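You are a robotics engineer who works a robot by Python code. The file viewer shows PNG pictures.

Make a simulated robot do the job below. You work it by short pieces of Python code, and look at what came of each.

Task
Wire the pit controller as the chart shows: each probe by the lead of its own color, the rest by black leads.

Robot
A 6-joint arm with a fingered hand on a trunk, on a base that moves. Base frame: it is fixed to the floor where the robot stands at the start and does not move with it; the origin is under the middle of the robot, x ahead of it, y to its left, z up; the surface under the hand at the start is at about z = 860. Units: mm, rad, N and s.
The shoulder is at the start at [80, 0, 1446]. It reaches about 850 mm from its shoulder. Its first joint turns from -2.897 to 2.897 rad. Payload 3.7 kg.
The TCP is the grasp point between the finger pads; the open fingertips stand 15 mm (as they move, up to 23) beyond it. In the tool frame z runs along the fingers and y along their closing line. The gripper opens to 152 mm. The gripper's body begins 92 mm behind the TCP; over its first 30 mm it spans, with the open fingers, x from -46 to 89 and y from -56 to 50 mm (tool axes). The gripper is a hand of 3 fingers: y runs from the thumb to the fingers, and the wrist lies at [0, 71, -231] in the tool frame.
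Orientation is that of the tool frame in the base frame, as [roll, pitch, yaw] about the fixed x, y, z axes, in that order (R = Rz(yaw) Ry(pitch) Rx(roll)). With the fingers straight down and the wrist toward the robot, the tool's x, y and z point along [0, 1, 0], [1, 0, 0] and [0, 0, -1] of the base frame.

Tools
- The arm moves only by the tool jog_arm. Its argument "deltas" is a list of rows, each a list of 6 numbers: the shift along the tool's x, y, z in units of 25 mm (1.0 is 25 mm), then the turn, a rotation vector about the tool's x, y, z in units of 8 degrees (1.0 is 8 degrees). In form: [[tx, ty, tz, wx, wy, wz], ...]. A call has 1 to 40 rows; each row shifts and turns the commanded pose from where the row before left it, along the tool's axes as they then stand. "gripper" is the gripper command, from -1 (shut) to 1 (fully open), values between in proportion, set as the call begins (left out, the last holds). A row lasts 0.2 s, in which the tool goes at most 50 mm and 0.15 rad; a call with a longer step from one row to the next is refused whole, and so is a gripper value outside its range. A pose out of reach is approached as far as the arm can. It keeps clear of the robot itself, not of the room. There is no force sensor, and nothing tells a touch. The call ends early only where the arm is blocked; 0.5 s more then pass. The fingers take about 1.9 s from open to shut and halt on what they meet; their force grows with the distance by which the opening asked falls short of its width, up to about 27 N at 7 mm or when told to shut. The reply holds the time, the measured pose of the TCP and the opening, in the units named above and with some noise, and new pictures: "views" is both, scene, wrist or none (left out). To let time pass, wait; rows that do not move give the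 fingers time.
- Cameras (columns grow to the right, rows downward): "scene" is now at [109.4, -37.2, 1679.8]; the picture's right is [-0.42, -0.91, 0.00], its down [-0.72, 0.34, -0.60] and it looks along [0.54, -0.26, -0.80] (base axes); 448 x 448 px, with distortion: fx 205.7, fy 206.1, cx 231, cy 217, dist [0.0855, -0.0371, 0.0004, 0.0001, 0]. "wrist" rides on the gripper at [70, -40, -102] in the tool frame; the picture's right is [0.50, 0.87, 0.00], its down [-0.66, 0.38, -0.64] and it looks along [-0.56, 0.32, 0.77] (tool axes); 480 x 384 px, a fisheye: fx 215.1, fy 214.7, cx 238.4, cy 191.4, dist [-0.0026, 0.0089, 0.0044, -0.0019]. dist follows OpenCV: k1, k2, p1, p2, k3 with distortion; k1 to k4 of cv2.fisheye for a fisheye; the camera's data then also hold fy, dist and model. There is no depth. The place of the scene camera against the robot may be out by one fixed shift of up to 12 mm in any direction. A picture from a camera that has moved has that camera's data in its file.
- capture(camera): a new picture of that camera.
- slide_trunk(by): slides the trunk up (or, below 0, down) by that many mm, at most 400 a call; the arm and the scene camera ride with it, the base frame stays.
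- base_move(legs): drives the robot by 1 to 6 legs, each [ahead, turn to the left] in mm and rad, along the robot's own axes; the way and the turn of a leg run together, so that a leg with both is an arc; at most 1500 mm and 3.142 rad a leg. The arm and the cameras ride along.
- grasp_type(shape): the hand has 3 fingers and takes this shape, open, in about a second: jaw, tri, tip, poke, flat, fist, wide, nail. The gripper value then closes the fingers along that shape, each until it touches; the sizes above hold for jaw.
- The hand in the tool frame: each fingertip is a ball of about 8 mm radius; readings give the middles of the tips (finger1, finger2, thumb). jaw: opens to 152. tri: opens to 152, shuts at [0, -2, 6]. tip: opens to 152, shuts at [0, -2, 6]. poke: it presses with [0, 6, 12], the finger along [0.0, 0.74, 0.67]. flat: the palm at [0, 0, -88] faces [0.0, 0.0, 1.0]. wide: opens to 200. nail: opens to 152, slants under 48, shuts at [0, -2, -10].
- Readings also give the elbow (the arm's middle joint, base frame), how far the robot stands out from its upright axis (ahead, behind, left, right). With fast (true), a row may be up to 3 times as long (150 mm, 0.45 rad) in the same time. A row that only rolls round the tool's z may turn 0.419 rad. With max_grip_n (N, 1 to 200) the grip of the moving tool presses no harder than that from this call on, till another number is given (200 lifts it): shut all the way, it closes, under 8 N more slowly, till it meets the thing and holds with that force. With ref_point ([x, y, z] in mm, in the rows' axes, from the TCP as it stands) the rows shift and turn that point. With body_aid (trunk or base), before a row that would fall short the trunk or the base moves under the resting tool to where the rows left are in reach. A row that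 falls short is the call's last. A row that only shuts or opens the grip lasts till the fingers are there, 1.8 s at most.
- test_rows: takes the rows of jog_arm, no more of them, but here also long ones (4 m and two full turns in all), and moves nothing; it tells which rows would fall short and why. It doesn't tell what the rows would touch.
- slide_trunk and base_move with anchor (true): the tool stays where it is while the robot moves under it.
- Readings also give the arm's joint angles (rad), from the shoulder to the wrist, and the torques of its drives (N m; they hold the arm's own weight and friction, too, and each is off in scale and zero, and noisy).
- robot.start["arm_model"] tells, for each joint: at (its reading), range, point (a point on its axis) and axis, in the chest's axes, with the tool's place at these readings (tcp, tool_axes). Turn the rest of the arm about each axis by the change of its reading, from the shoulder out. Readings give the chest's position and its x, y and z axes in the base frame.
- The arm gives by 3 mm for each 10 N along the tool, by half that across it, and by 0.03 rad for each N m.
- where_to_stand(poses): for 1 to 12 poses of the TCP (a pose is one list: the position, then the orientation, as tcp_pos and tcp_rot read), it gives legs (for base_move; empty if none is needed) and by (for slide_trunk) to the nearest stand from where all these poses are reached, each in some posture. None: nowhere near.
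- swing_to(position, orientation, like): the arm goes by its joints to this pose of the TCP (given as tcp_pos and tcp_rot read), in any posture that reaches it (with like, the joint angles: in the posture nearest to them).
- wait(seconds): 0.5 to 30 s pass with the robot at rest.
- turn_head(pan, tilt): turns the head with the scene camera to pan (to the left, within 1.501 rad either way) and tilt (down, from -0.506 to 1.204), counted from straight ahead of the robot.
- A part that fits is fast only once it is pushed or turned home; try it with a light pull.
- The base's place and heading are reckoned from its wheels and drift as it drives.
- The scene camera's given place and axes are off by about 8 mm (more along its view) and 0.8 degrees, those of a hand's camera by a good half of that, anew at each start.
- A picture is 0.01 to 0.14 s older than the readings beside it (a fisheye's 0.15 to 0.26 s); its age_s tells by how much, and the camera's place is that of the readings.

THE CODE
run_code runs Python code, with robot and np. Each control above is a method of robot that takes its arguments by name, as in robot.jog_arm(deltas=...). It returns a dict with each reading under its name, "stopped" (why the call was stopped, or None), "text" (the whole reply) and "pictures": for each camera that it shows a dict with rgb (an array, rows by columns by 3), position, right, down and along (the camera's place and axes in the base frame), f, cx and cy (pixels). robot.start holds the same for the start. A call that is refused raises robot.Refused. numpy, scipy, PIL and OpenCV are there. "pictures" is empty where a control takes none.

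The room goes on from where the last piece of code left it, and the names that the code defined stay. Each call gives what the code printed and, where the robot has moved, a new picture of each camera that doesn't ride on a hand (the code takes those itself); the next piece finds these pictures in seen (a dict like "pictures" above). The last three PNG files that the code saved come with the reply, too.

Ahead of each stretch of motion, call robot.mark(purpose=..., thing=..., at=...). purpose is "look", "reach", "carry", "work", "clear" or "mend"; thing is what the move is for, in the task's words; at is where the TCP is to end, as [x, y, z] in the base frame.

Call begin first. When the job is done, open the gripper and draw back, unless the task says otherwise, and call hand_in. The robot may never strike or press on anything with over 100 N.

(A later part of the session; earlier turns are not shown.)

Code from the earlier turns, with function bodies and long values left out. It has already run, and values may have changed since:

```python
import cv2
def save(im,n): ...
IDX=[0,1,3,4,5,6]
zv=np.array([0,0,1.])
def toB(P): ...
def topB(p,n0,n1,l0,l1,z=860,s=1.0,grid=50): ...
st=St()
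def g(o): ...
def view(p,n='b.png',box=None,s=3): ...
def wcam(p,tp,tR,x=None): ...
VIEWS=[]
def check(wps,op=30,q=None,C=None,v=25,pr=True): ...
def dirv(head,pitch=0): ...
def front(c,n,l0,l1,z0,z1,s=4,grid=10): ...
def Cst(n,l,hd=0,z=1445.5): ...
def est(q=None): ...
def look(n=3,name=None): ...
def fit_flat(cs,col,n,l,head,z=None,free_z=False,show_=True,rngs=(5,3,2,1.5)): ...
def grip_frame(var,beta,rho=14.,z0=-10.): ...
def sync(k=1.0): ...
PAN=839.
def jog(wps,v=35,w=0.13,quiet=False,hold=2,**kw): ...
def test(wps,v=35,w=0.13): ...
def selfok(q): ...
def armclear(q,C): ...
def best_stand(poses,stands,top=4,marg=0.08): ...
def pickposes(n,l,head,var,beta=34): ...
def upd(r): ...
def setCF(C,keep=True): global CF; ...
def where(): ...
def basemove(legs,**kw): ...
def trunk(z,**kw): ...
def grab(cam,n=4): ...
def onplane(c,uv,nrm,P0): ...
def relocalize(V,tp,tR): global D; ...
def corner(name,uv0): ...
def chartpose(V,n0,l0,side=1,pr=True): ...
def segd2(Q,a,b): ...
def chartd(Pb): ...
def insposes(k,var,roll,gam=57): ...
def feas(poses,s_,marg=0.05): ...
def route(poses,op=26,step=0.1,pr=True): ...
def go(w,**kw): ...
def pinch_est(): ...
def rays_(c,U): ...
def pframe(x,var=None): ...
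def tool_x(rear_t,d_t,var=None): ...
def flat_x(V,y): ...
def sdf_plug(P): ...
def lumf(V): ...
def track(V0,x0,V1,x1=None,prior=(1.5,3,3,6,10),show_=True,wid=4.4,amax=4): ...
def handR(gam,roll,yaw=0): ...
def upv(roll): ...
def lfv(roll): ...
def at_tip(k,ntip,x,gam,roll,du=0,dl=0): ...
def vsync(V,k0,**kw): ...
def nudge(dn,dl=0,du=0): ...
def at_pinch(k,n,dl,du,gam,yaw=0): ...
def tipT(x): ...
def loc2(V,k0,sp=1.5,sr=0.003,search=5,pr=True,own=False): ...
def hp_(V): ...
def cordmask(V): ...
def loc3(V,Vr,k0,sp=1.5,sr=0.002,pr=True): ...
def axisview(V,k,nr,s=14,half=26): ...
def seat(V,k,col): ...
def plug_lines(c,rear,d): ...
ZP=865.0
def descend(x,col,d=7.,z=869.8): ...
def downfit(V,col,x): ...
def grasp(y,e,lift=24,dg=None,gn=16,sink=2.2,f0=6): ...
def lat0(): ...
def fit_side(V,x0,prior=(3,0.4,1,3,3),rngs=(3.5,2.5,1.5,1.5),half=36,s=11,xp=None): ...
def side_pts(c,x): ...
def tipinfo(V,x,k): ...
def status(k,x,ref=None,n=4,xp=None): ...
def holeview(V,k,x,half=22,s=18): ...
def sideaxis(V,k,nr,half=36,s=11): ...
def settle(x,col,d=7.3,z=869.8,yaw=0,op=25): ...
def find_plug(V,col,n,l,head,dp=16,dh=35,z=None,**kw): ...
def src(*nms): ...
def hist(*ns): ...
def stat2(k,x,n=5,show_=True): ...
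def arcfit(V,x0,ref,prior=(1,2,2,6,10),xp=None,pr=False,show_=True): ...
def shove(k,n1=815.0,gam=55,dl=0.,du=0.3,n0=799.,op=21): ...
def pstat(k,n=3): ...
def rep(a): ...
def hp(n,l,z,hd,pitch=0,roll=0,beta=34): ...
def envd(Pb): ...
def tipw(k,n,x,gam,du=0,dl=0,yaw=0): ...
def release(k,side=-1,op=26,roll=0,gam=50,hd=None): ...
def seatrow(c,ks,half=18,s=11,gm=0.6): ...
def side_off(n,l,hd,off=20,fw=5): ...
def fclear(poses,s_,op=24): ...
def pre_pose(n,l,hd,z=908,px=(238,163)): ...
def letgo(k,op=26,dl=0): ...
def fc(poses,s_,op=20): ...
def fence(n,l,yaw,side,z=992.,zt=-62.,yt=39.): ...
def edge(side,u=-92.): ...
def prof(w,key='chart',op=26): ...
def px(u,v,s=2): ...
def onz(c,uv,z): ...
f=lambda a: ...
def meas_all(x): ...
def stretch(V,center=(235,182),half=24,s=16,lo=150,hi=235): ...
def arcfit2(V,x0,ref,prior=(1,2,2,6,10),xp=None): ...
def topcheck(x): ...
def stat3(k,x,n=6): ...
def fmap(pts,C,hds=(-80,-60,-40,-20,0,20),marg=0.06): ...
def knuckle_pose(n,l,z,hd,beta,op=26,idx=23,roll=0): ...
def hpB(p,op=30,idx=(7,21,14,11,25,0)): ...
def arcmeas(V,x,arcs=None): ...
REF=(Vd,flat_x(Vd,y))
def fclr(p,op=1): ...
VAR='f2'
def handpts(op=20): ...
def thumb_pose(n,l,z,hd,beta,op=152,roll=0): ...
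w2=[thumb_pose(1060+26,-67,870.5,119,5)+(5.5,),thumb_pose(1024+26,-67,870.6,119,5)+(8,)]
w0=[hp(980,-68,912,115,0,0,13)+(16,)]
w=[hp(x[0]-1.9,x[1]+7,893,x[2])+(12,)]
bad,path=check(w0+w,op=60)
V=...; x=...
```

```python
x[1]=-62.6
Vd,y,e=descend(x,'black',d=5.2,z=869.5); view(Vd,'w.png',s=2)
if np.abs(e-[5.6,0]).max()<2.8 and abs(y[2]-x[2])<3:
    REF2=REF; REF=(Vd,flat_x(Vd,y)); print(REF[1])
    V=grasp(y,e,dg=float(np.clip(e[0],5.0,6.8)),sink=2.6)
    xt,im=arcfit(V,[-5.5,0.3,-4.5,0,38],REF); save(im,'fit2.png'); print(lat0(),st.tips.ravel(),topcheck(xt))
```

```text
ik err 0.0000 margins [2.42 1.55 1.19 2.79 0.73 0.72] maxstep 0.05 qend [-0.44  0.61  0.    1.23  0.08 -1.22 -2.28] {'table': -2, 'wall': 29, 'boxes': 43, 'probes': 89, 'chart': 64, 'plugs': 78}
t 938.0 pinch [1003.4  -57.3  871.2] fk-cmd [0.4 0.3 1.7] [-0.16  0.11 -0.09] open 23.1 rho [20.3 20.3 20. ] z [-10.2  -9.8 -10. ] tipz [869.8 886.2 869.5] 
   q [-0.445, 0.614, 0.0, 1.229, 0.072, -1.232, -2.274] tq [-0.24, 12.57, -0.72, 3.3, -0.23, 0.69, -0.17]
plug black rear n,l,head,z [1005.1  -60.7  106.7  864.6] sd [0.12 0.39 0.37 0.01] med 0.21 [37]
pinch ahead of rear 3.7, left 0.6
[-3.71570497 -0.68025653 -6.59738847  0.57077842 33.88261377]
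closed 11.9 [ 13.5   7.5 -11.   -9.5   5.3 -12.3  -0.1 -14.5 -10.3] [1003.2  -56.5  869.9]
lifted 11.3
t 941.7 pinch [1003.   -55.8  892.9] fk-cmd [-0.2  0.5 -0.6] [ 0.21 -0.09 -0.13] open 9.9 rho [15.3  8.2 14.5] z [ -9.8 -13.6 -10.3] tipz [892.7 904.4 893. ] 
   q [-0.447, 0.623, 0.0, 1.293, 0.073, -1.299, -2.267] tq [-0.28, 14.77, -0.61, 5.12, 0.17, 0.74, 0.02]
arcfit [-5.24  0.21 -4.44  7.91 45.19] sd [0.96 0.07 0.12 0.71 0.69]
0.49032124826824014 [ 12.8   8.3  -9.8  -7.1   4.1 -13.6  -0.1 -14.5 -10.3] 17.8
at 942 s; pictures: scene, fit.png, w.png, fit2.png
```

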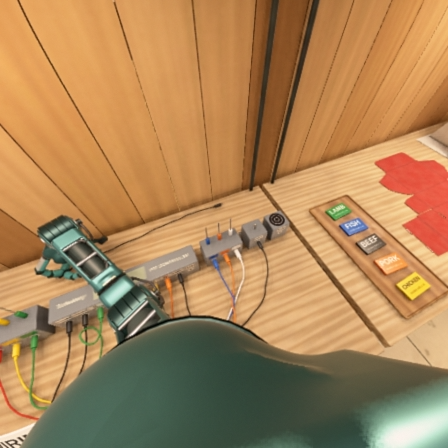

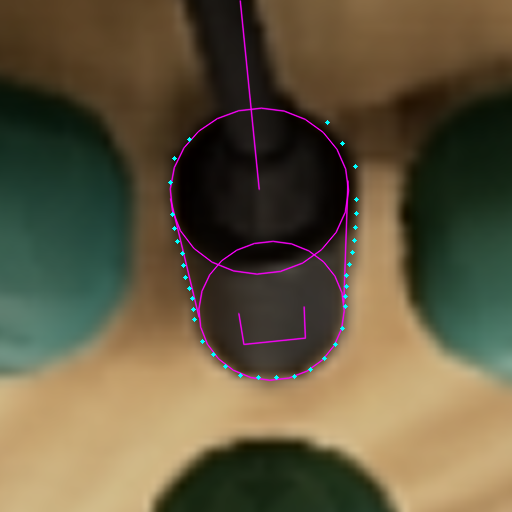

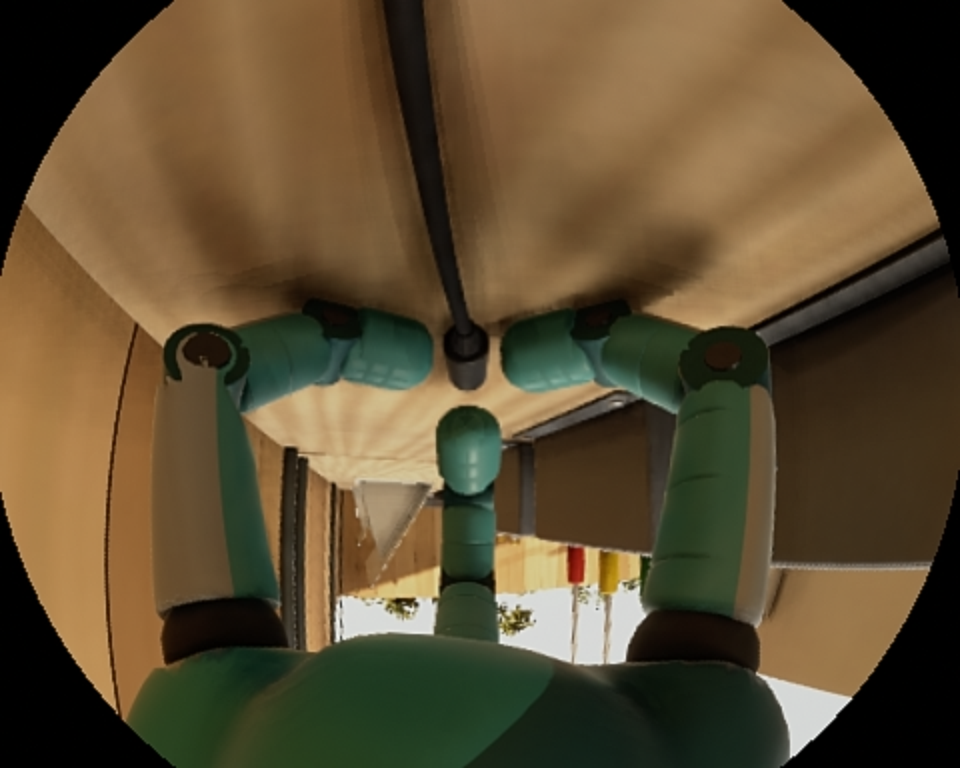

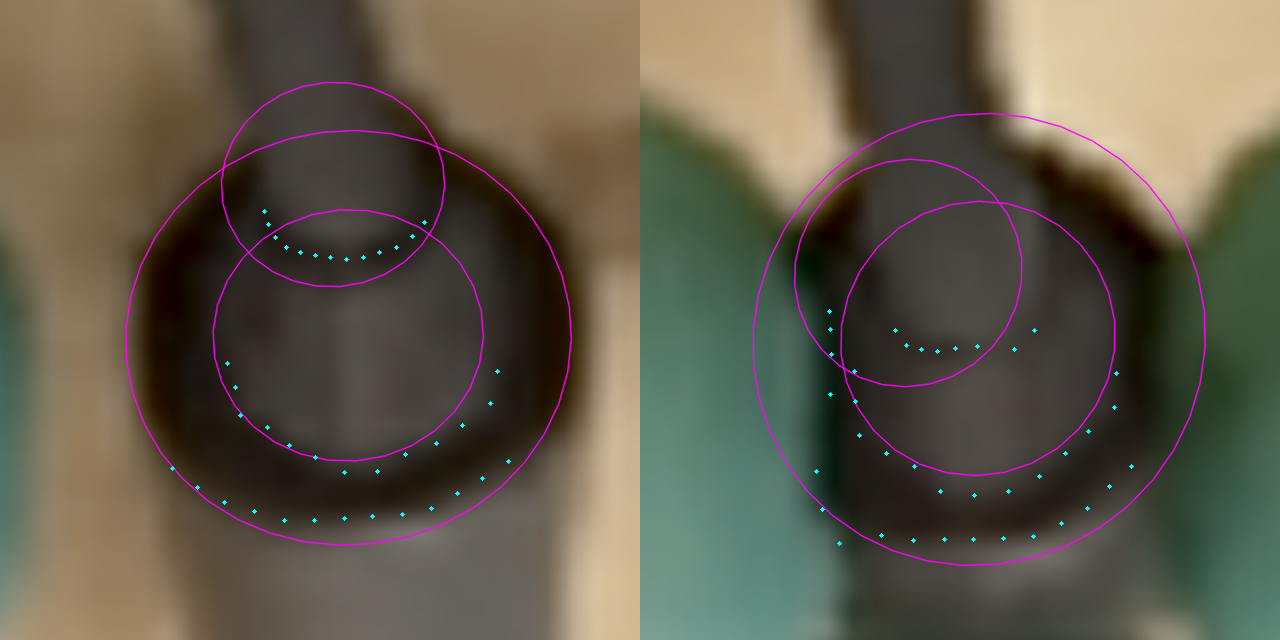

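```python
V=look(16,'held')
hs=[p for p in VIEWS if p.get('name')=='held']
ims=[]
for p in [hs[-4],hs[-1]]:
    c=wcam(p,p['tp'],p['tR']); a=c['rgb'][152:212,204:264].astype(np.float32)/255
    ims.append((cv2.resize(a**0.55,None,fx=14,fy=14,interpolation=cv2.INTER_CUBIC).clip(0,1)*255).astype(np.uint8)); print(p['tips'].ravel())
save(np.hstack(ims),'a.png')
```

```text
[ 11.2   6.3  -9.7  -6.2   4.1 -14.7   0.  -14.1  -9.9]
[ 12.8   8.3  -9.8  -7.1   4.1 -13.6  -0.1 -14.5 -10.3]
at 942 s; pictures: a.png
```

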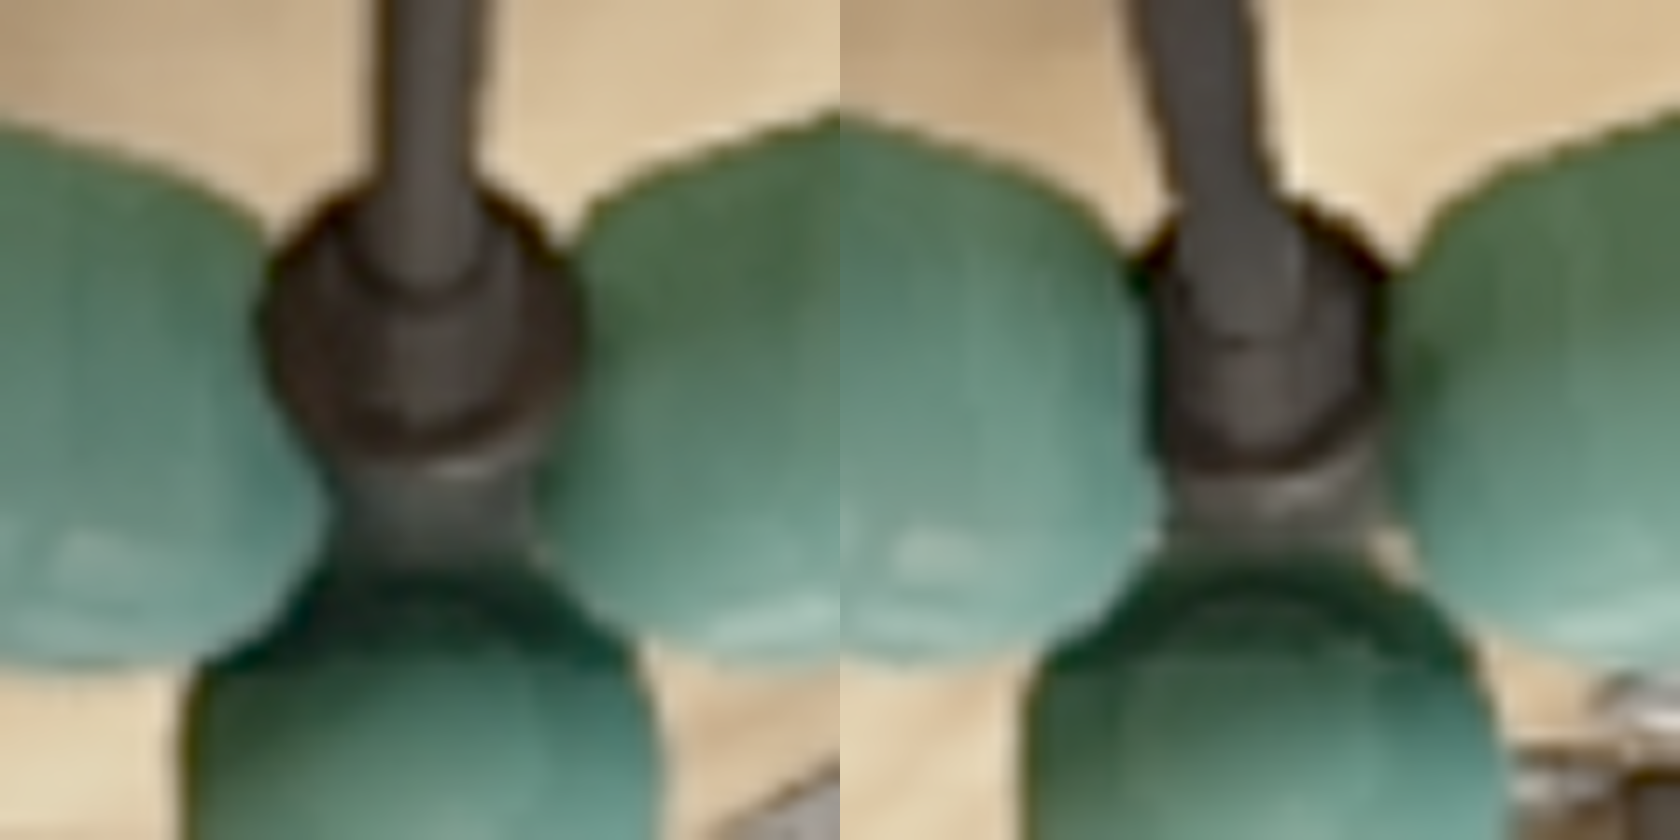

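```python
sync(); pe=pinch_est()
robot.mark(purpose='mend',thing='black plug, held only at its rear edge',at=list(map(float,hp(pe[0]-1.3,pe[1]+4.5,869.5,106.3)[0])))
jog([(st.cp-zv*(pe[2]-870.0),st.cR,7)],hold=1,quiet=True)
u=dirv(106.3)
jog([(st.cp,st.cR),(st.cp+zv*1.5,st.cR),(st.cp+zv*2.0+u*2,st.cR),(st.cp+zv*1.5+u*4.8,st.cR),(st.cp-zv*0.5+u*4.8,st.cR)],hold=2,gripper=g(23))
Vd=look(10,'down'); y,e=downfit(Vd,'black',np.array([1004.5,-59.5,106.5])); view(Vd,'w.png',s=2)
```

```text
t 945.9 pinch [1002.2  -52.1  871.6] fk-cmd [ 0.5 -1.   2. ] [-0.33  0.14 -0.01] open 24.3 rho [22.5 19.6 20.8] z [ -9.   -9.4 -10.1] tipz [868.  885.9 869.9] 
   q [-0.456, 0.618, 0.0, 1.223, 0.066, -1.229, -2.265] tq [-0.94, 12.92, -1.02, 3.68, 0.07, 0.8, 0.05]
plug black rear n,l,head,z [1006.6  -59.8  106.   865. ] sd [0.11 0.29 0.35 0.01] med 0.15 [29]
pinch ahead of rear 8.6, left 2.1
at 946 s; pictures: scene, fit.png, w.png
```

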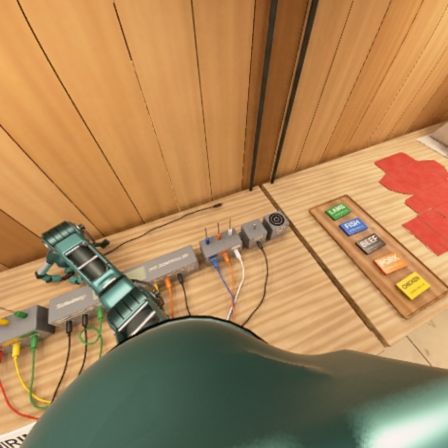

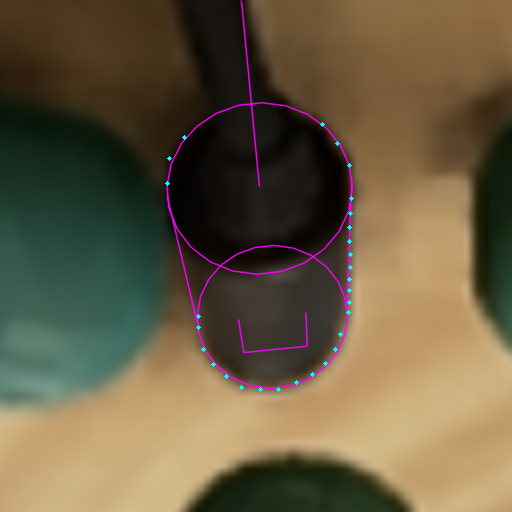

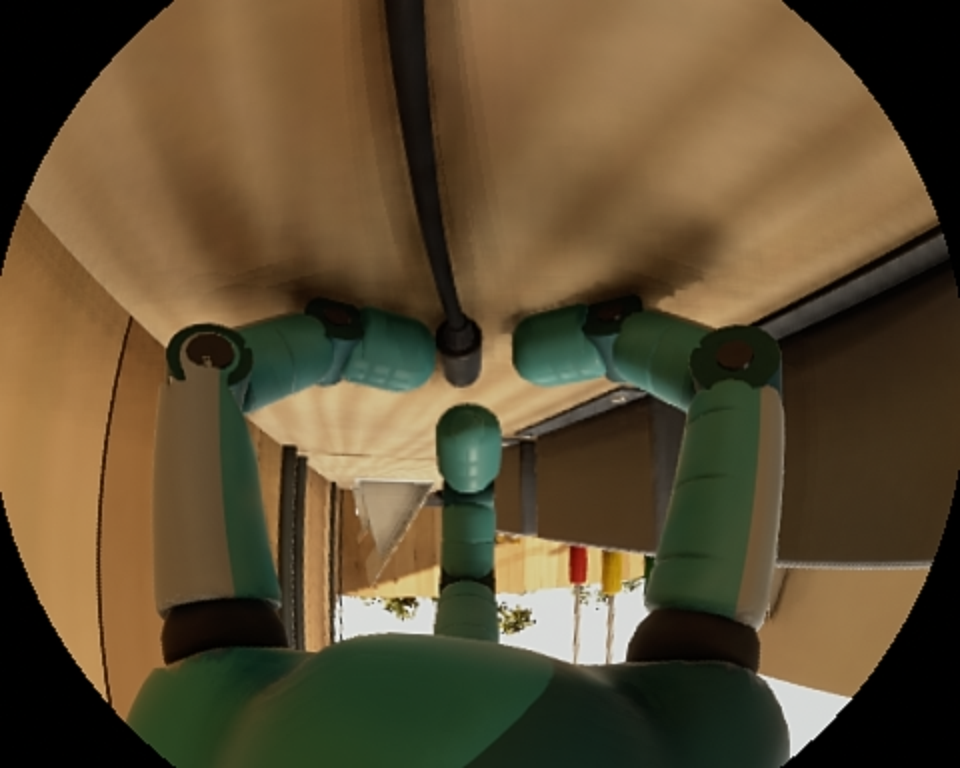

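```python
REF=(Vd,flat_x(Vd,y)); print(REF[1])
V=grasp(y,e,dg=7.6,sink=2.6)
xt,im=arcfit(V,[-7,0.3,-4.5,0,38],REF); save(im,'fit2.png'); print(lat0(),st.tips.ravel(),topcheck(xt))
mid=[hp(1002,-70,985,94,6),hp(999,-115,1115,82,28),hp(997,-195,1255,74,56),hp(995,-270,1400,70,70),hp(992,-310,1562,66,78)]
w,cl=route(mid,op=10); print([tuple(toB(p+R@grip_frame(VAR,0)[0]).round().astype(int).tolist()) for p,R,_ in w[::3]])
```

```text
[-8.60803818 -2.11400157 -6.59680105 -0.15080783 33.89962718]
closed 11.4 [ 13.2   8.1 -10.2  -8.1   4.  -12.3  -0.1 -13.6 -10.1] [1004.7  -51.6  870.6]
lifted 11.4
t 950.8 pinch [1003.7  -51.1  893.7] fk-cmd [-0.2  0.4  0.2] [-0.    0.05  0.04] open 10.7 rho [15.5  7.1 13.6] z [-10.2 -13.  -10.1] tipz [893.6 904.1 894. ] 
   q [-0.454, 0.632, 0.0, 1.279, 0.07, -1.293, -2.26] tq [-0.19, 14.58, -0.6, 5.08, 0.25, 0.73, -0.02]
arcfit [-6.9   0.27 -3.75 -1.02 41.62] sd [0.96 0.1  0.17 0.74 0.58]
0.893430139592793 [ 13.2   8.1 -10.2  -5.7   4.3 -13.   -0.1 -13.6 -10.1] 15.4
rows 22 qend [ 0.36  1.34  0.    1.95  0.92 -1.67 -0.82] {'table': 55, 'wall': 34, 'boxes': 46, 'probes': 58, 'chart': 65, 'plugs': 94} selfok True
[(1006, -56, 925), (1007, -79, 1019), (1000, -115, 1115), (1008, -161, 1201), (1001, -210, 1285), (1000, -256, 1372), (1001, -288, 1464), (992, -310, 1562)]
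at 951 s; pictures: scene, fit2.png
```

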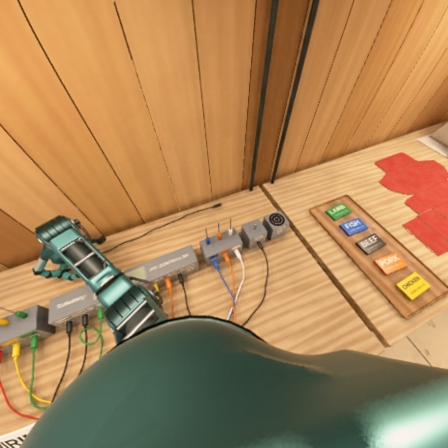

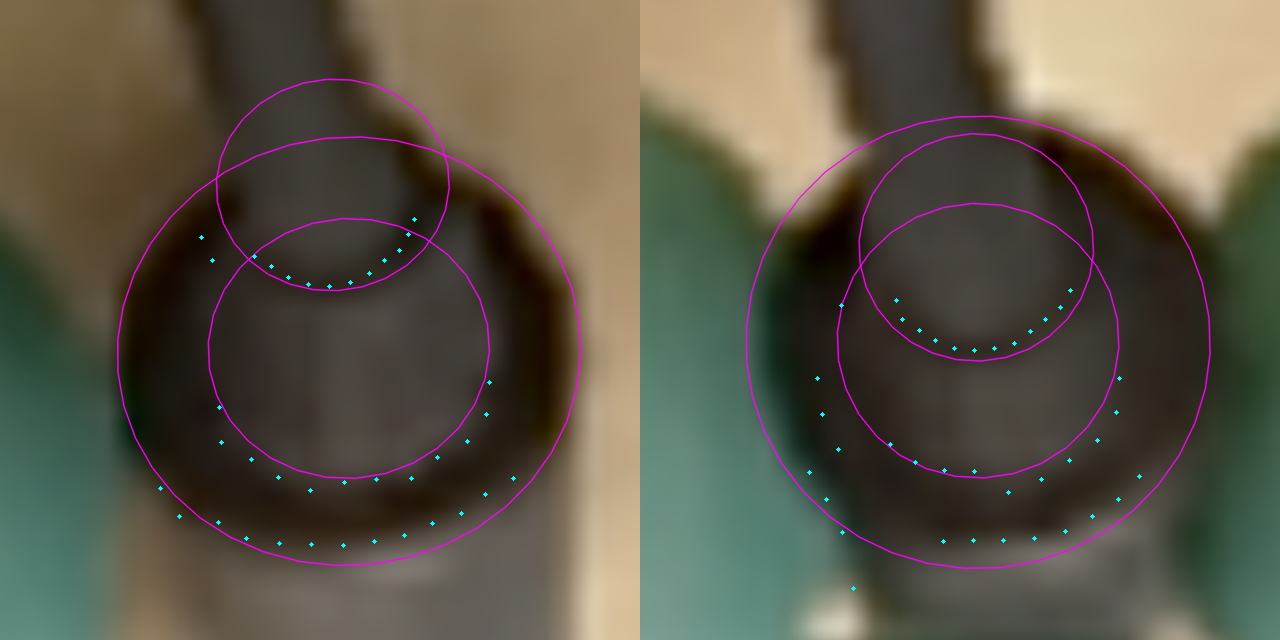

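```python
XP=xt.copy(); w=[(p,R,30) for p,R,_ in w]
ROLL=29; tgt=at_tip('cFAN',829,xt,47,29)[0]; ROLL=0
robot.mark(purpose='carry',thing='black lead over the controller to its FAN jack',at=list(map(float,tgt)))
if min(cl.values())>12 and go(w,hold=3):
    V=look(3,'lift'); x_,im=arcfit(V,xt,REF); save(im,'fit2.png'); print(st.tips.ravel(),topcheck(x_))
    S=grab('scene',1); view(S,'s.png',s=2)
    C3=Cst(192,-371,0,1300)
    fmap([(734,-312,1562),(690,-530,1535),(650,-730,1470),(640,-745,1425),(640,-690,1385),(645,-590,1300),(685,-480,1170),(745,-430,1040)],C3,hds=(20,30,40,50,60,70))
    for n_,l_,h in[(620,-730,-95),(620,-730,-115),(600,-740,-105)]: print('    pick',(n_,l_,h),fc(pickposes(n_,l_,h,'f1'),(192,-371,0,1300),26))
```

```text
test(44 rows): every row is in reach
t 961.4 pinch [ 992.6 -309.5 1562.9] fk-cmd [0.6 0.6 0.9] [-0.21  0.04 -0.05] open 10.3 rho [14.5 10.  12.8] z [-11.5 -11.1 -10. ] tipz [1562.2 1578.3 1563.2] 
   q [0.356, 1.34, 0.0, 1.946, 0.922, -1.672, -0.82] tq [-0.39, 14.95, -0.4, 0.16, -0.14, 1.33, 0.12]
arcfit [-7.2   0.44 -2.34  1.13 45.51] sd [0.93 0.06 0.09 0.52 0.44]
[ 12.5   7.4 -11.5  -8.8   4.8 -11.1   0.4 -12.8 -10. ] 15.3
    (734, -312, 1562) [(20, [90, 90]), (30, [90, 90]), (40, [90, 90]), (50, [80, 90]), (60, [70, 90]), (70, [60, 90])]
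    (690, -530, 1535) [(20, [80, 90]), (30, [70, 90]), (40, [60, 90]), (50, [60, 90]), (60, [50, 90]), (70, [50, 90])]
    (650, -730, 1470) [(20, [50, 90]), (30, [50, 90]), (40, [40, 90]), (50, [0, 90]), (60, [50, 90]), (70, [90, 90])]
    (640, -745, 1425) [(20, [50, 90]), (30, [50, 90]), (40, [40, 90]), (50, [40, 90]), (60, [10, 90]), (70, [90, 90])]
    (640, -690, 1385) [(20, [60, 90]), (30, [50, 90]), (40, [50, 90]), (50, [50, 90]), (60, [50, 90]), (70, [50, 90])]
    (645, -590, 1300) [(20, [60, 90]), (30, [60, 90]), (40, [50, 90]), (50, [50, 90]), (60, [50, 90]), (70, [50, 90])]
    (685, -480, 1170) [(20, [80, 90]), (30, [60, 90]), (40, [50, 90]), (50, [40, 90]), (60, [40, 90]), (70, [40, 90])]
    (745, -430, 1040) [(20, [20, 90]), (30, [20, 90]), (40, [20, 90]), (50, [10, 90]), (60, [10, 90]), (70, [10, 90])]
    pick (620, -730, -95) ([0.73, 0.34, 1.7, 0.21, -1.46, 1.83], 0.41, {'boxes': 139, 'chart': 250})
    pick (620, -730, -115) ([0.65, 0.4, 1.61, -0.04, -1.39, 2.21], 0.47, {'boxes': 142, 'chart': 245})
    pick (600, -740, -105) ([0.74, 0.34, 1.7, 0.12, -1.43, 1.97], 0.43, {'boxes': 159, 'chart': 251})
at 963 s; pictures: scene, fit2.png, s.png
```

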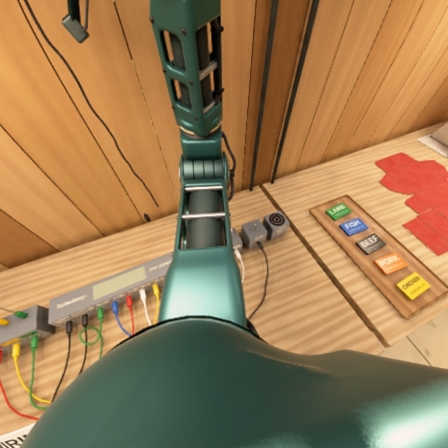

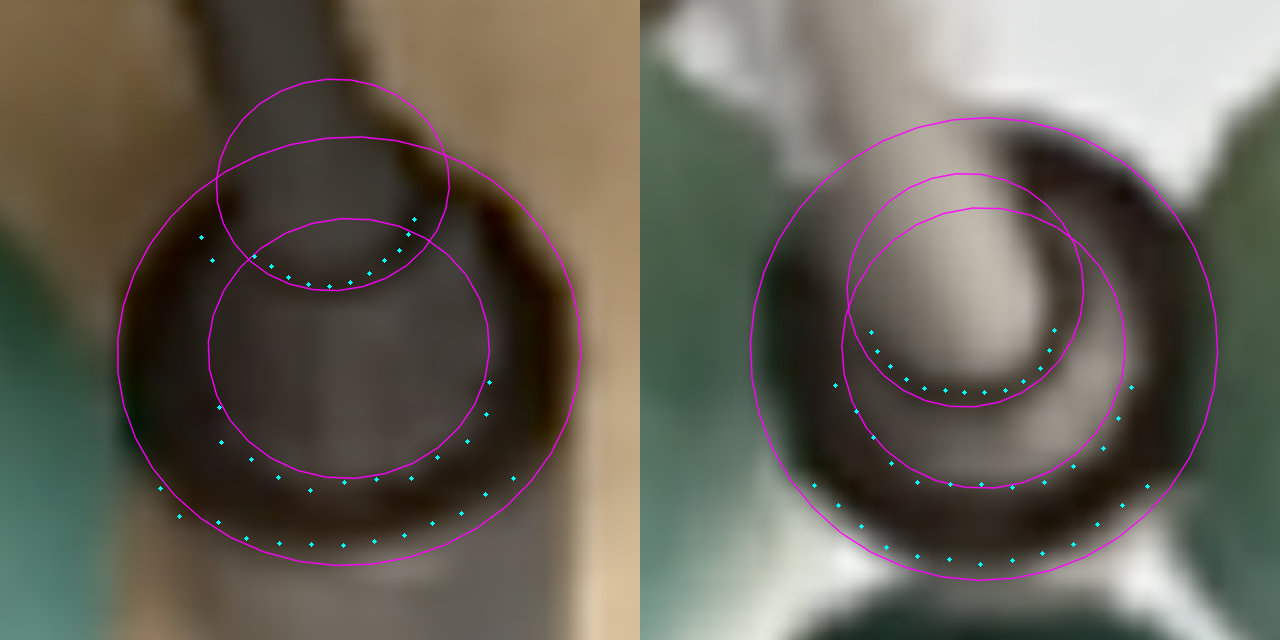

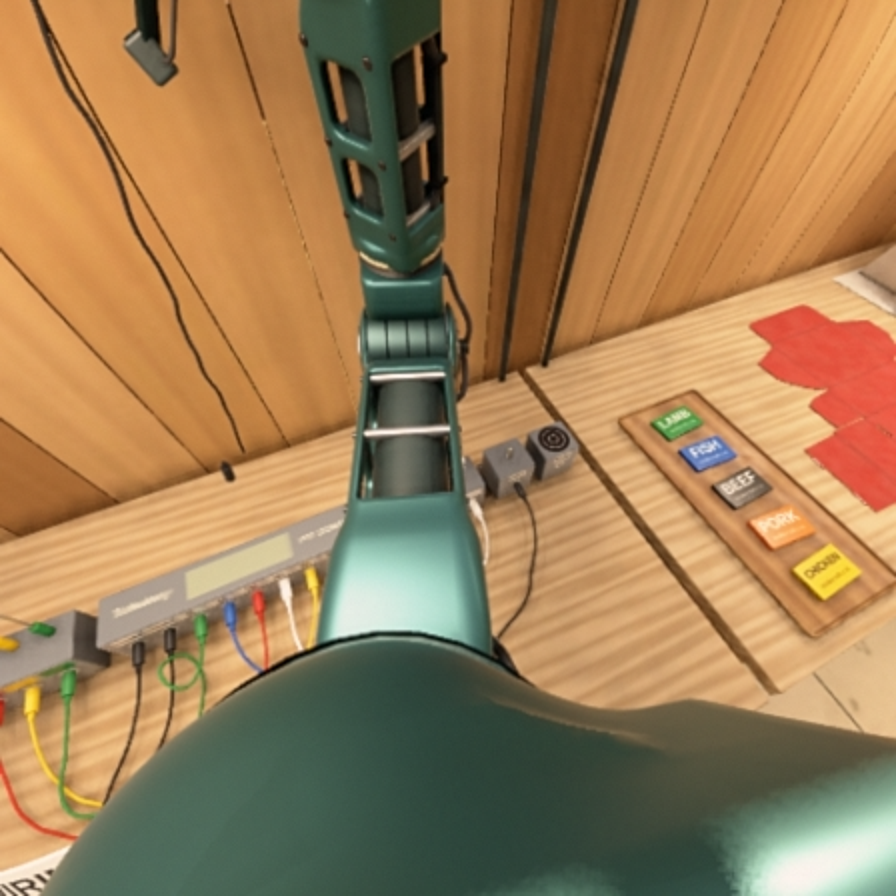

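```python
xt=np.array([-7.1,0.4,-2.5,0.3,44.5])
r=basemove([[-258,0]])
mid=[hp(690,-530,1535,54,76),hp(622,-708,1472,46,76),hp(614,-712,1428,45,75),hp(616,-655,1385,46,74),hp(634,-560,1300,48,72),hp(684,-470,1170,48,58),hp(742,-432,1040,32,25)]
w,cl=route(mid,op=10); print([tuple(toB(p+R@grip_frame(VAR,0)[0]).round().astype(int).tolist()) for p,R,_ in w[::3]])
w=[(p,R,30) for p,R,_ in w]
if not r['stopped'] and min(cl.values())>12 and go(w,hold=3):
    V=look(8,'laid'); x_,im=arcfit(V,xt,REF); save(im,'fit2.png'); view(V,'w.png',s=2); print(st.tips.ravel(),topcheck(x_))
    S=grab('scene',6); save(topB(S,420,900,-850,-150,z=865,s=2),'t.png')
```

```text
base [ 194.5 -368.7 1300. ] hd -0.2
t 969.0 pinch [ 736.6 -311.6 1562.7] fk-cmd [-0.1  0.6  0.7] [-0.16  0.08 -0.13] open 10.2 rho [14.5 10.  13.8] z [-11.5 -11.1  -9.8] tipz [1562.  1578.1 1562.5] 
   q [0.356, 1.34, 0.0, 1.946, 0.922, -1.672, -0.82] tq [-0.43, 15.38, -0.82, 0.74, -0.08, 1.34, 0.03]
rows 32 qend [ 0.32  0.32  0.    2.26  0.03 -1.74 -1.6 ] {'table': 71, 'wall': 323, 'boxes': 126, 'probes': 124, 'chart': 190, 'plugs': 132} selfok True
[(738, -344, 1557), (726, -439, 1544), (690, -530, 1534), (668, -622, 1504), (622, -708, 1472), (616, -685, 1406), (629, -610, 1340), (649, -544, 1274), (679, -490, 1196), (717, -456, 1121), (740, -437, 1057)]
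test(58 rows): every row is in reach
t 983.0 pinch [ 741.4 -433.4 1042.4] fk-cmd [-0.6 -1.4  2.3] [-0.46  0.19 -0.21] open 10.4 rho [14.7 10.  13.1] z [-11.6 -11.1  -9.4] tipz [1043.2 1057.5 1042.1] 
   q [0.323, 0.328, 0.0, 2.264, 0.019, -1.756, -1.6] tq [0.13, 10.66, -0.72, 3.62, 0.19, 1.03, 0.11]
arcfit [-6.71  0.44 -2.24  0.39 48.33] sd [0.92 0.06 0.08 0.5  0.43]
[ 12.5   7.7 -11.6  -8.8   4.8 -11.1   0.5 -13.1  -9.4] 15.7
at 983 s; pictures: scene, fit2.png, w.png, t.png
```

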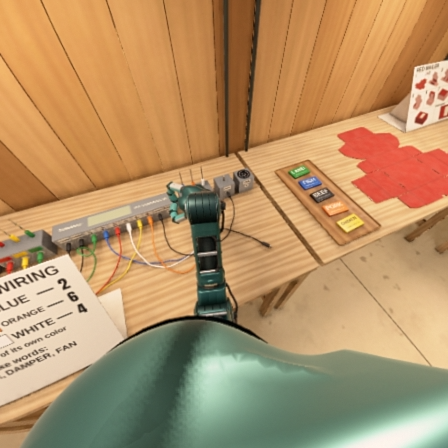

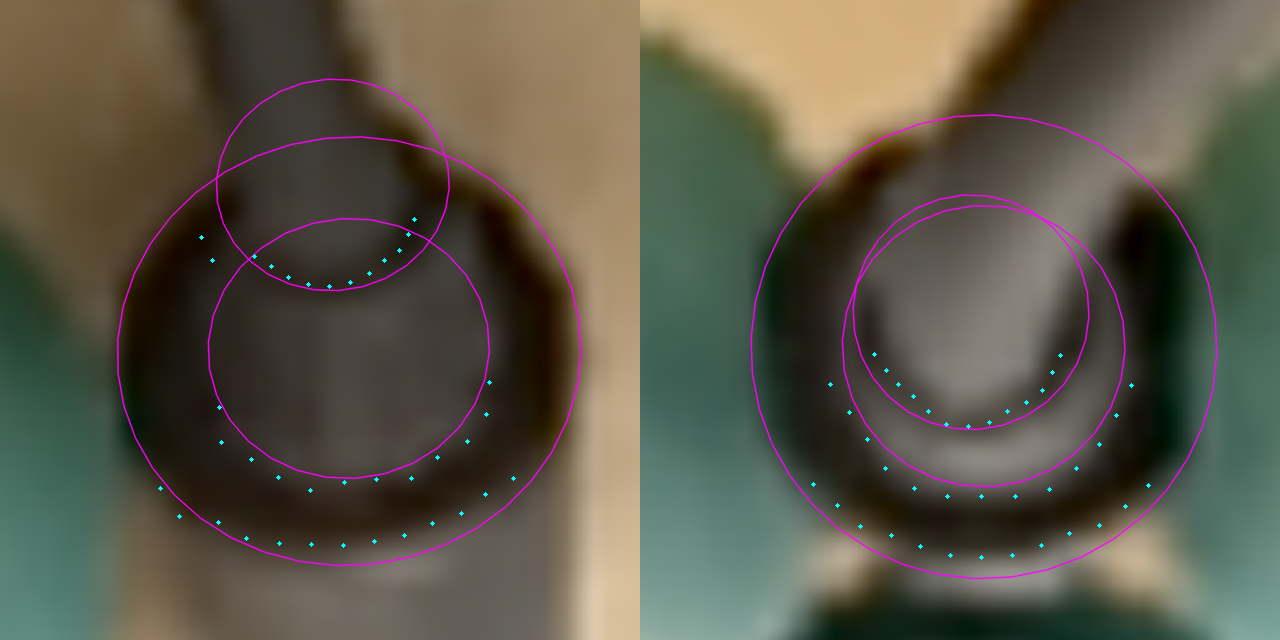

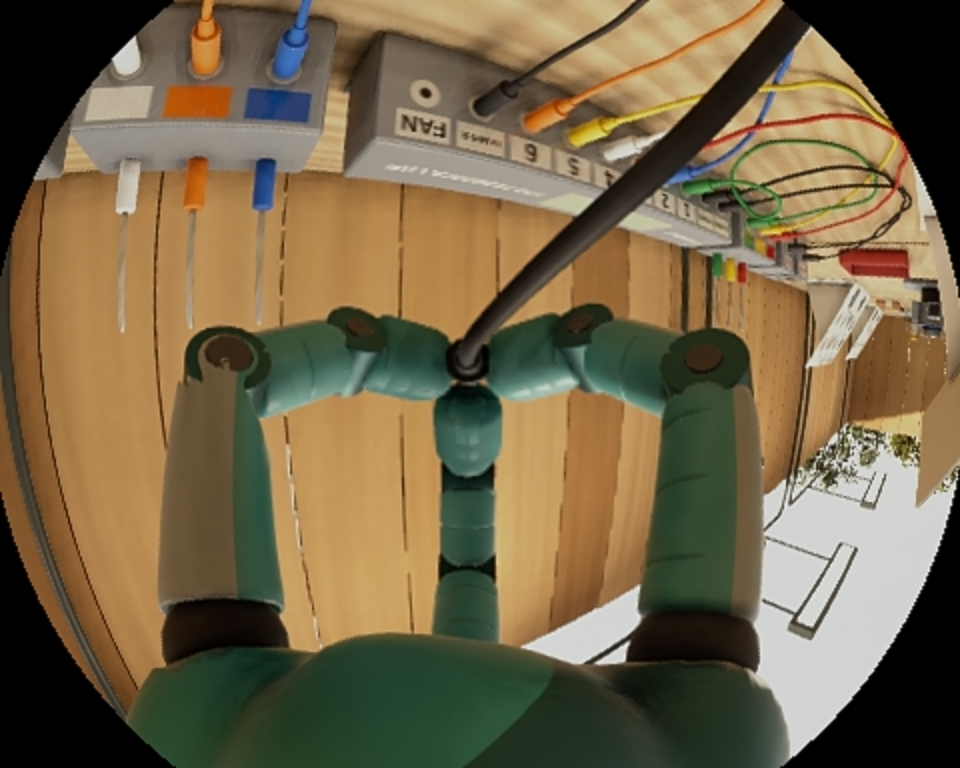

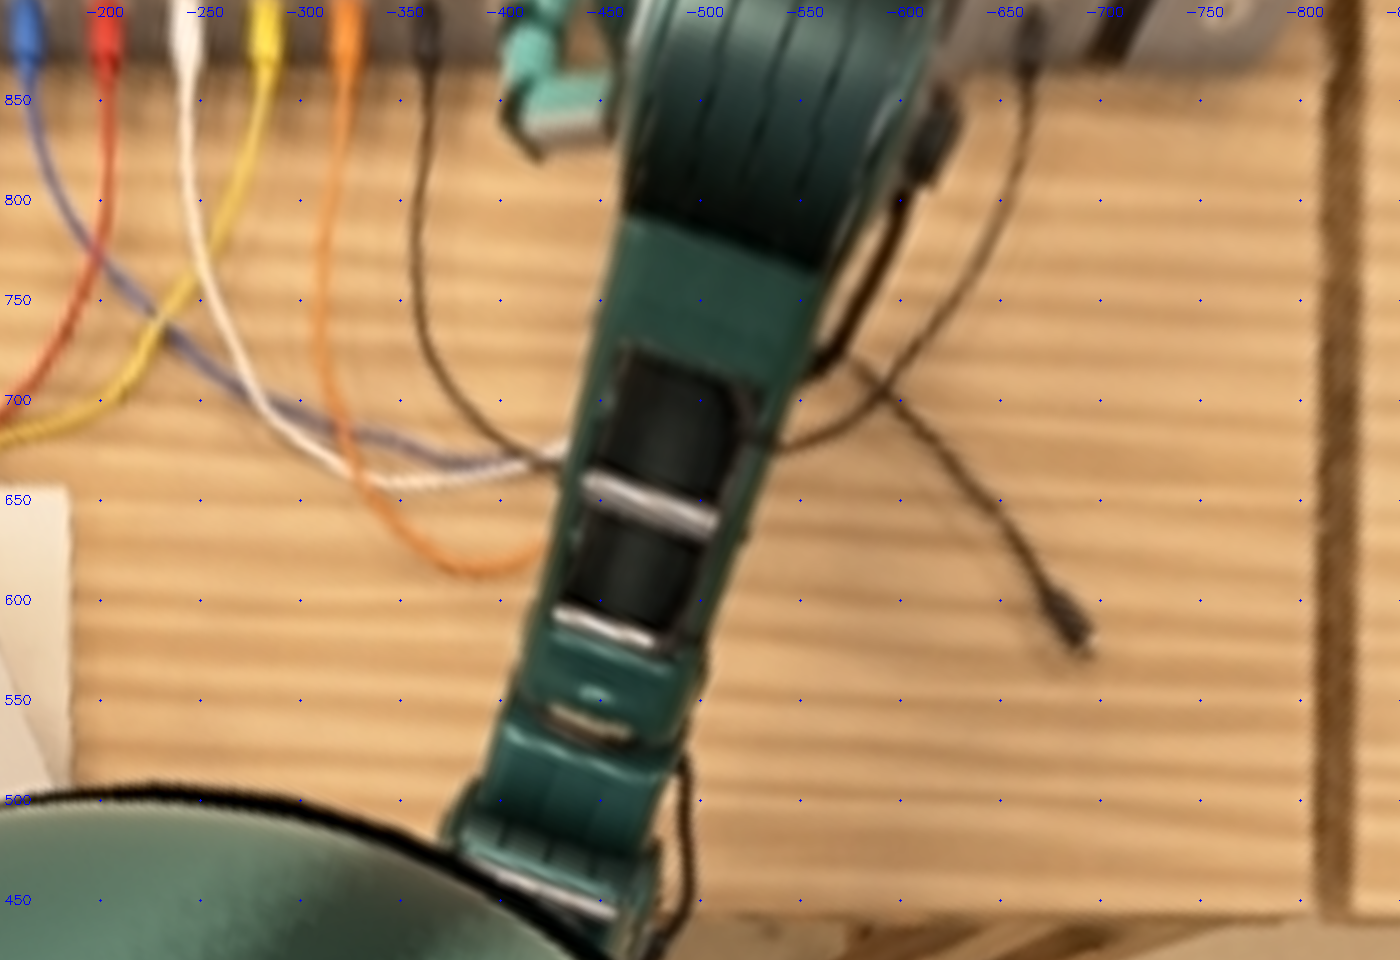

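```python
K='cFAN'; ROLL=29
tp,tR=loc2(V,K,own=True,sp=4,sr=0.004,search=8); print(toB(tp-V['tp']))
xt=np.array([-5.5,0.44,-2.2,0.4,48.0]); XP=xt.copy()
if np.linalg.norm(tp-V['tp'])<9:
    relocalize(V,tp,tR); sync()
    tg=at_tip(K,828,xt,53,ROLL)
    w,cl=route([hp(768,-412,948,8,8,20,46),tg],op=10); w=[(p,R,28) for p,R,_ in w]
    if min(cl.values())>0 and go(w,hold=3):
        V=look(8,'pre'); tp,tR=vsync(V,K,own=True,sp=2.5); VPRE=wcam(V,tp,tR); T0q=np.array(st.r['joint torques'])[IDX]; WPIN=0
        V,x_,im=stat3(K,xt,n=10); print(x_.round(2),topcheck(x_)); save(im,'fit2.png'); view(V,'w.png',s=2)
```

```text
loc2 [-2.14  1.46 -2.41] [0.02 0.02 0.01] [('cFAN', [0.0, -0.0])]
[-2.14457405  1.45750913 -2.40608417]
base [ 192.3 -367.4 1300. ] hd -0.2
rows 8 qend [ 0.16  0.29  0.    1.77 -0.07 -1.61 -0.82] {'table': 5, 'wall': 282, 'boxes': 15, 'probes': 69, 'chart': 165, 'plugs': 10} selfok True
test(8 rows): every row is in reach
t 985.7 pinch [ 795.1 -403.1  898.2] fk-cmd [-0.8 -0.6 -0.6] [-0.07 -0.08  0.11] open 10.4 rho [14.7 10.  13.1] z [-11.6 -11.1  -9.4] tipz [905.3 910.5 892.5] 
   q [0.161, 0.286, 0.0, 1.77, -0.073, -1.606, -0.824] tq [-0.36, 10.69, -0.96, 4.65, 0.07, 0.75, 0.01]
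loc2 [0. 0. 0.] [0. 0. 0.] []
base [ 192.3 -367.4 1300. ] hd -0.2
arcfit2 [-5.52  0.32 -2.2  -0.16 49.06]
  pinch [795.1  -1.4  -0.8] rear [789.8  -1.   -3.4] tip [827.2  -1.3  -0.8] pitch 4.0 yaw -0.4 lag [0. 0. 0.] F [0. 0. 0.] tips [ 12.5   7.7 -11.6  -8.8   4.8 -11.1   0.5 -13.1  -9.4]
[-5.52  0.32 -2.2  -0.16 49.06] 15.8
at 986 s; pictures: scene, fit2.png, w.png
```

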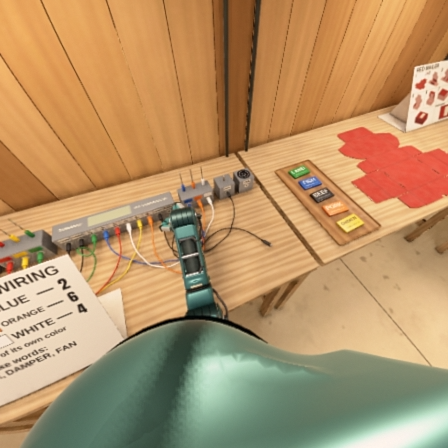

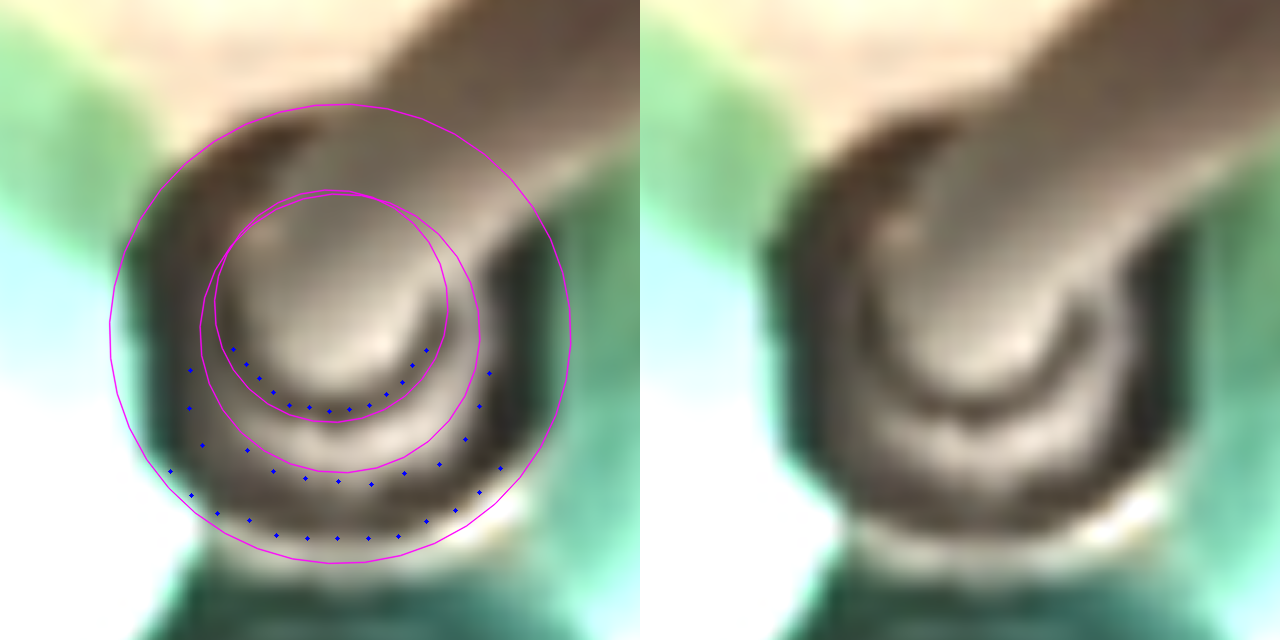

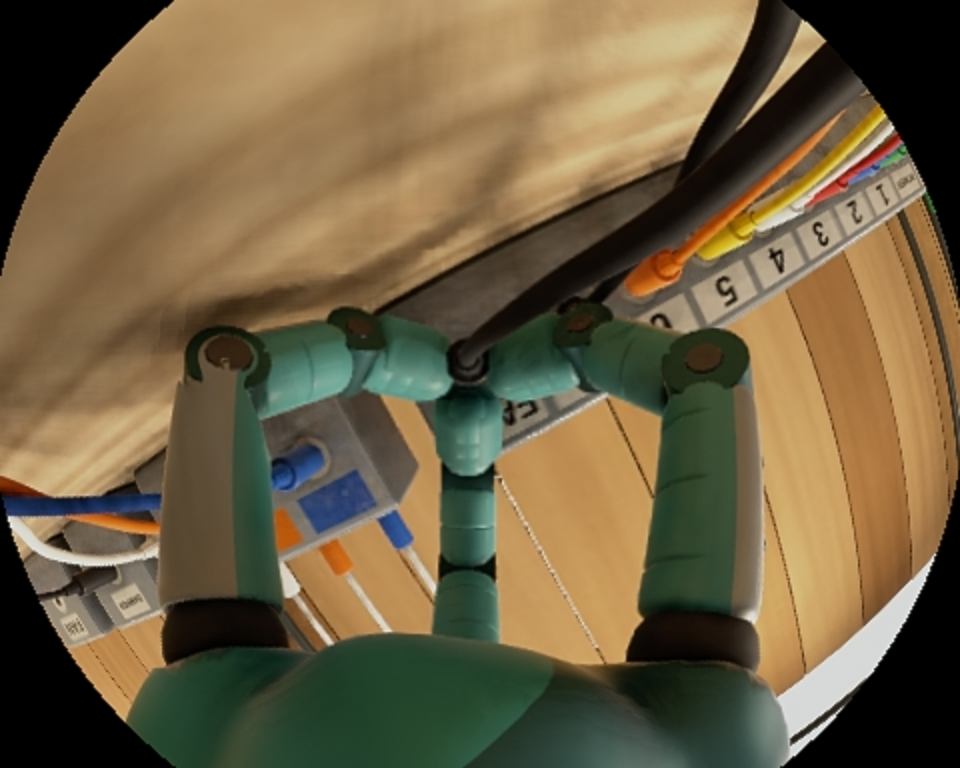

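```python
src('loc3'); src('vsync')
idx=[(i,p.get('name')) for i,p in enumerate(VIEWS) if p.get('name') in('pre','seat cDAMPER','laid')][-9:]; print(idx)
V=look(12,'pre')
refs=[]
for i,nm in idx:
    if nm=='seat cDAMPER' or (nm=='pre' and abs(toB(VIEWS[i]['tp'])[1]+365)<25):
        p=VIEWS[i]; c=wcam(p,p['tp'],p['tR']); c=wcam(c,*loc2(c,'cFAN',own=True,sp=2.5)); refs.append(c)
        tp,tR=loc3(V,c,'cFAN',sp=2.5); print(i,nm,toB(p['tp']).round(),toB(tp-V['tp']).round(2))
save(np.vstack([front(c,PAN,-470,-200,860,940,s=5) for c in(refs[0],refs[-1],V)]),'f.png')
```

```text
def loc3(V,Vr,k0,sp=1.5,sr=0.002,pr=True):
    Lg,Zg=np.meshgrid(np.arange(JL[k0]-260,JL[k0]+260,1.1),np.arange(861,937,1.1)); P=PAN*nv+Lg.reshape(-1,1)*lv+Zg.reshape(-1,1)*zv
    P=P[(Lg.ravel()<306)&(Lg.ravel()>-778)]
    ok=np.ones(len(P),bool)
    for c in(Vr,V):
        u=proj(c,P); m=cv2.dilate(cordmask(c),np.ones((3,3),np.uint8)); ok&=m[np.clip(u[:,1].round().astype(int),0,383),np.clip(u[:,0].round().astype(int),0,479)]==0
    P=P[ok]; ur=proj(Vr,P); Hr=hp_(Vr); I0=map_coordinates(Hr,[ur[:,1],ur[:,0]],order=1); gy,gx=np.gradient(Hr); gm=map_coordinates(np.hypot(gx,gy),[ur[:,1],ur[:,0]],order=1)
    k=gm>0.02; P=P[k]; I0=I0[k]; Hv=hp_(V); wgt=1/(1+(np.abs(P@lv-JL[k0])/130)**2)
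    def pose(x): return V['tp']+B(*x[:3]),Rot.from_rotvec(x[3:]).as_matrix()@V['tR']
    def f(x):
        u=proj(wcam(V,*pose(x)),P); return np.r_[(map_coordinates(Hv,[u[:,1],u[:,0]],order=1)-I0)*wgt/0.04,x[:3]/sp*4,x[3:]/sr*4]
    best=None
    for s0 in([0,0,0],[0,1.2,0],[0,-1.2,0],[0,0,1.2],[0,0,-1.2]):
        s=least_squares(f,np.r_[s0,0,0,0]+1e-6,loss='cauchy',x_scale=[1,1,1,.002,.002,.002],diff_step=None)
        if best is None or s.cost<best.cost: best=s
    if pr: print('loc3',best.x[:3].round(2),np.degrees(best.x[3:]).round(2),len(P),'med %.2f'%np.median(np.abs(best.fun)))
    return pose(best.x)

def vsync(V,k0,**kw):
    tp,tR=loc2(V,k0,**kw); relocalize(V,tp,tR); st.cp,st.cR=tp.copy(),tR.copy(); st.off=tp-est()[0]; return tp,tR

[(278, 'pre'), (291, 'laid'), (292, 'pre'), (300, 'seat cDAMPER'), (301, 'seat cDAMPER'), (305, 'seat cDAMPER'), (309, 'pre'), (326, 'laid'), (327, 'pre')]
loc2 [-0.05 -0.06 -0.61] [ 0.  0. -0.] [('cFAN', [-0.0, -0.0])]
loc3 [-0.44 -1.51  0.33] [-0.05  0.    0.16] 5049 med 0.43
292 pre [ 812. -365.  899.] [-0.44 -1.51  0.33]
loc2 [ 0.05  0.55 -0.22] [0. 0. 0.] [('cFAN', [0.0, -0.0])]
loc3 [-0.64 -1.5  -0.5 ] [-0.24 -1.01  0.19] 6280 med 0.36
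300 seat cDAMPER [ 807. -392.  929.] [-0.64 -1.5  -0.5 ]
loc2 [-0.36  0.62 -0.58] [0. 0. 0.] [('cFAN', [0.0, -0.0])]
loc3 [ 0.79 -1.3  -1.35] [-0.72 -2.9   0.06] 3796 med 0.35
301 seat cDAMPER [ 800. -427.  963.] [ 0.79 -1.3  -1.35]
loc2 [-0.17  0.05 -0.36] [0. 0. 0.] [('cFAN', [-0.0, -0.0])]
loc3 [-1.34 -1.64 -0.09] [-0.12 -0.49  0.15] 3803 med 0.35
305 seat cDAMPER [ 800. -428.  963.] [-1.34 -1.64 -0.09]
at 986 s; pictures: f.png
```

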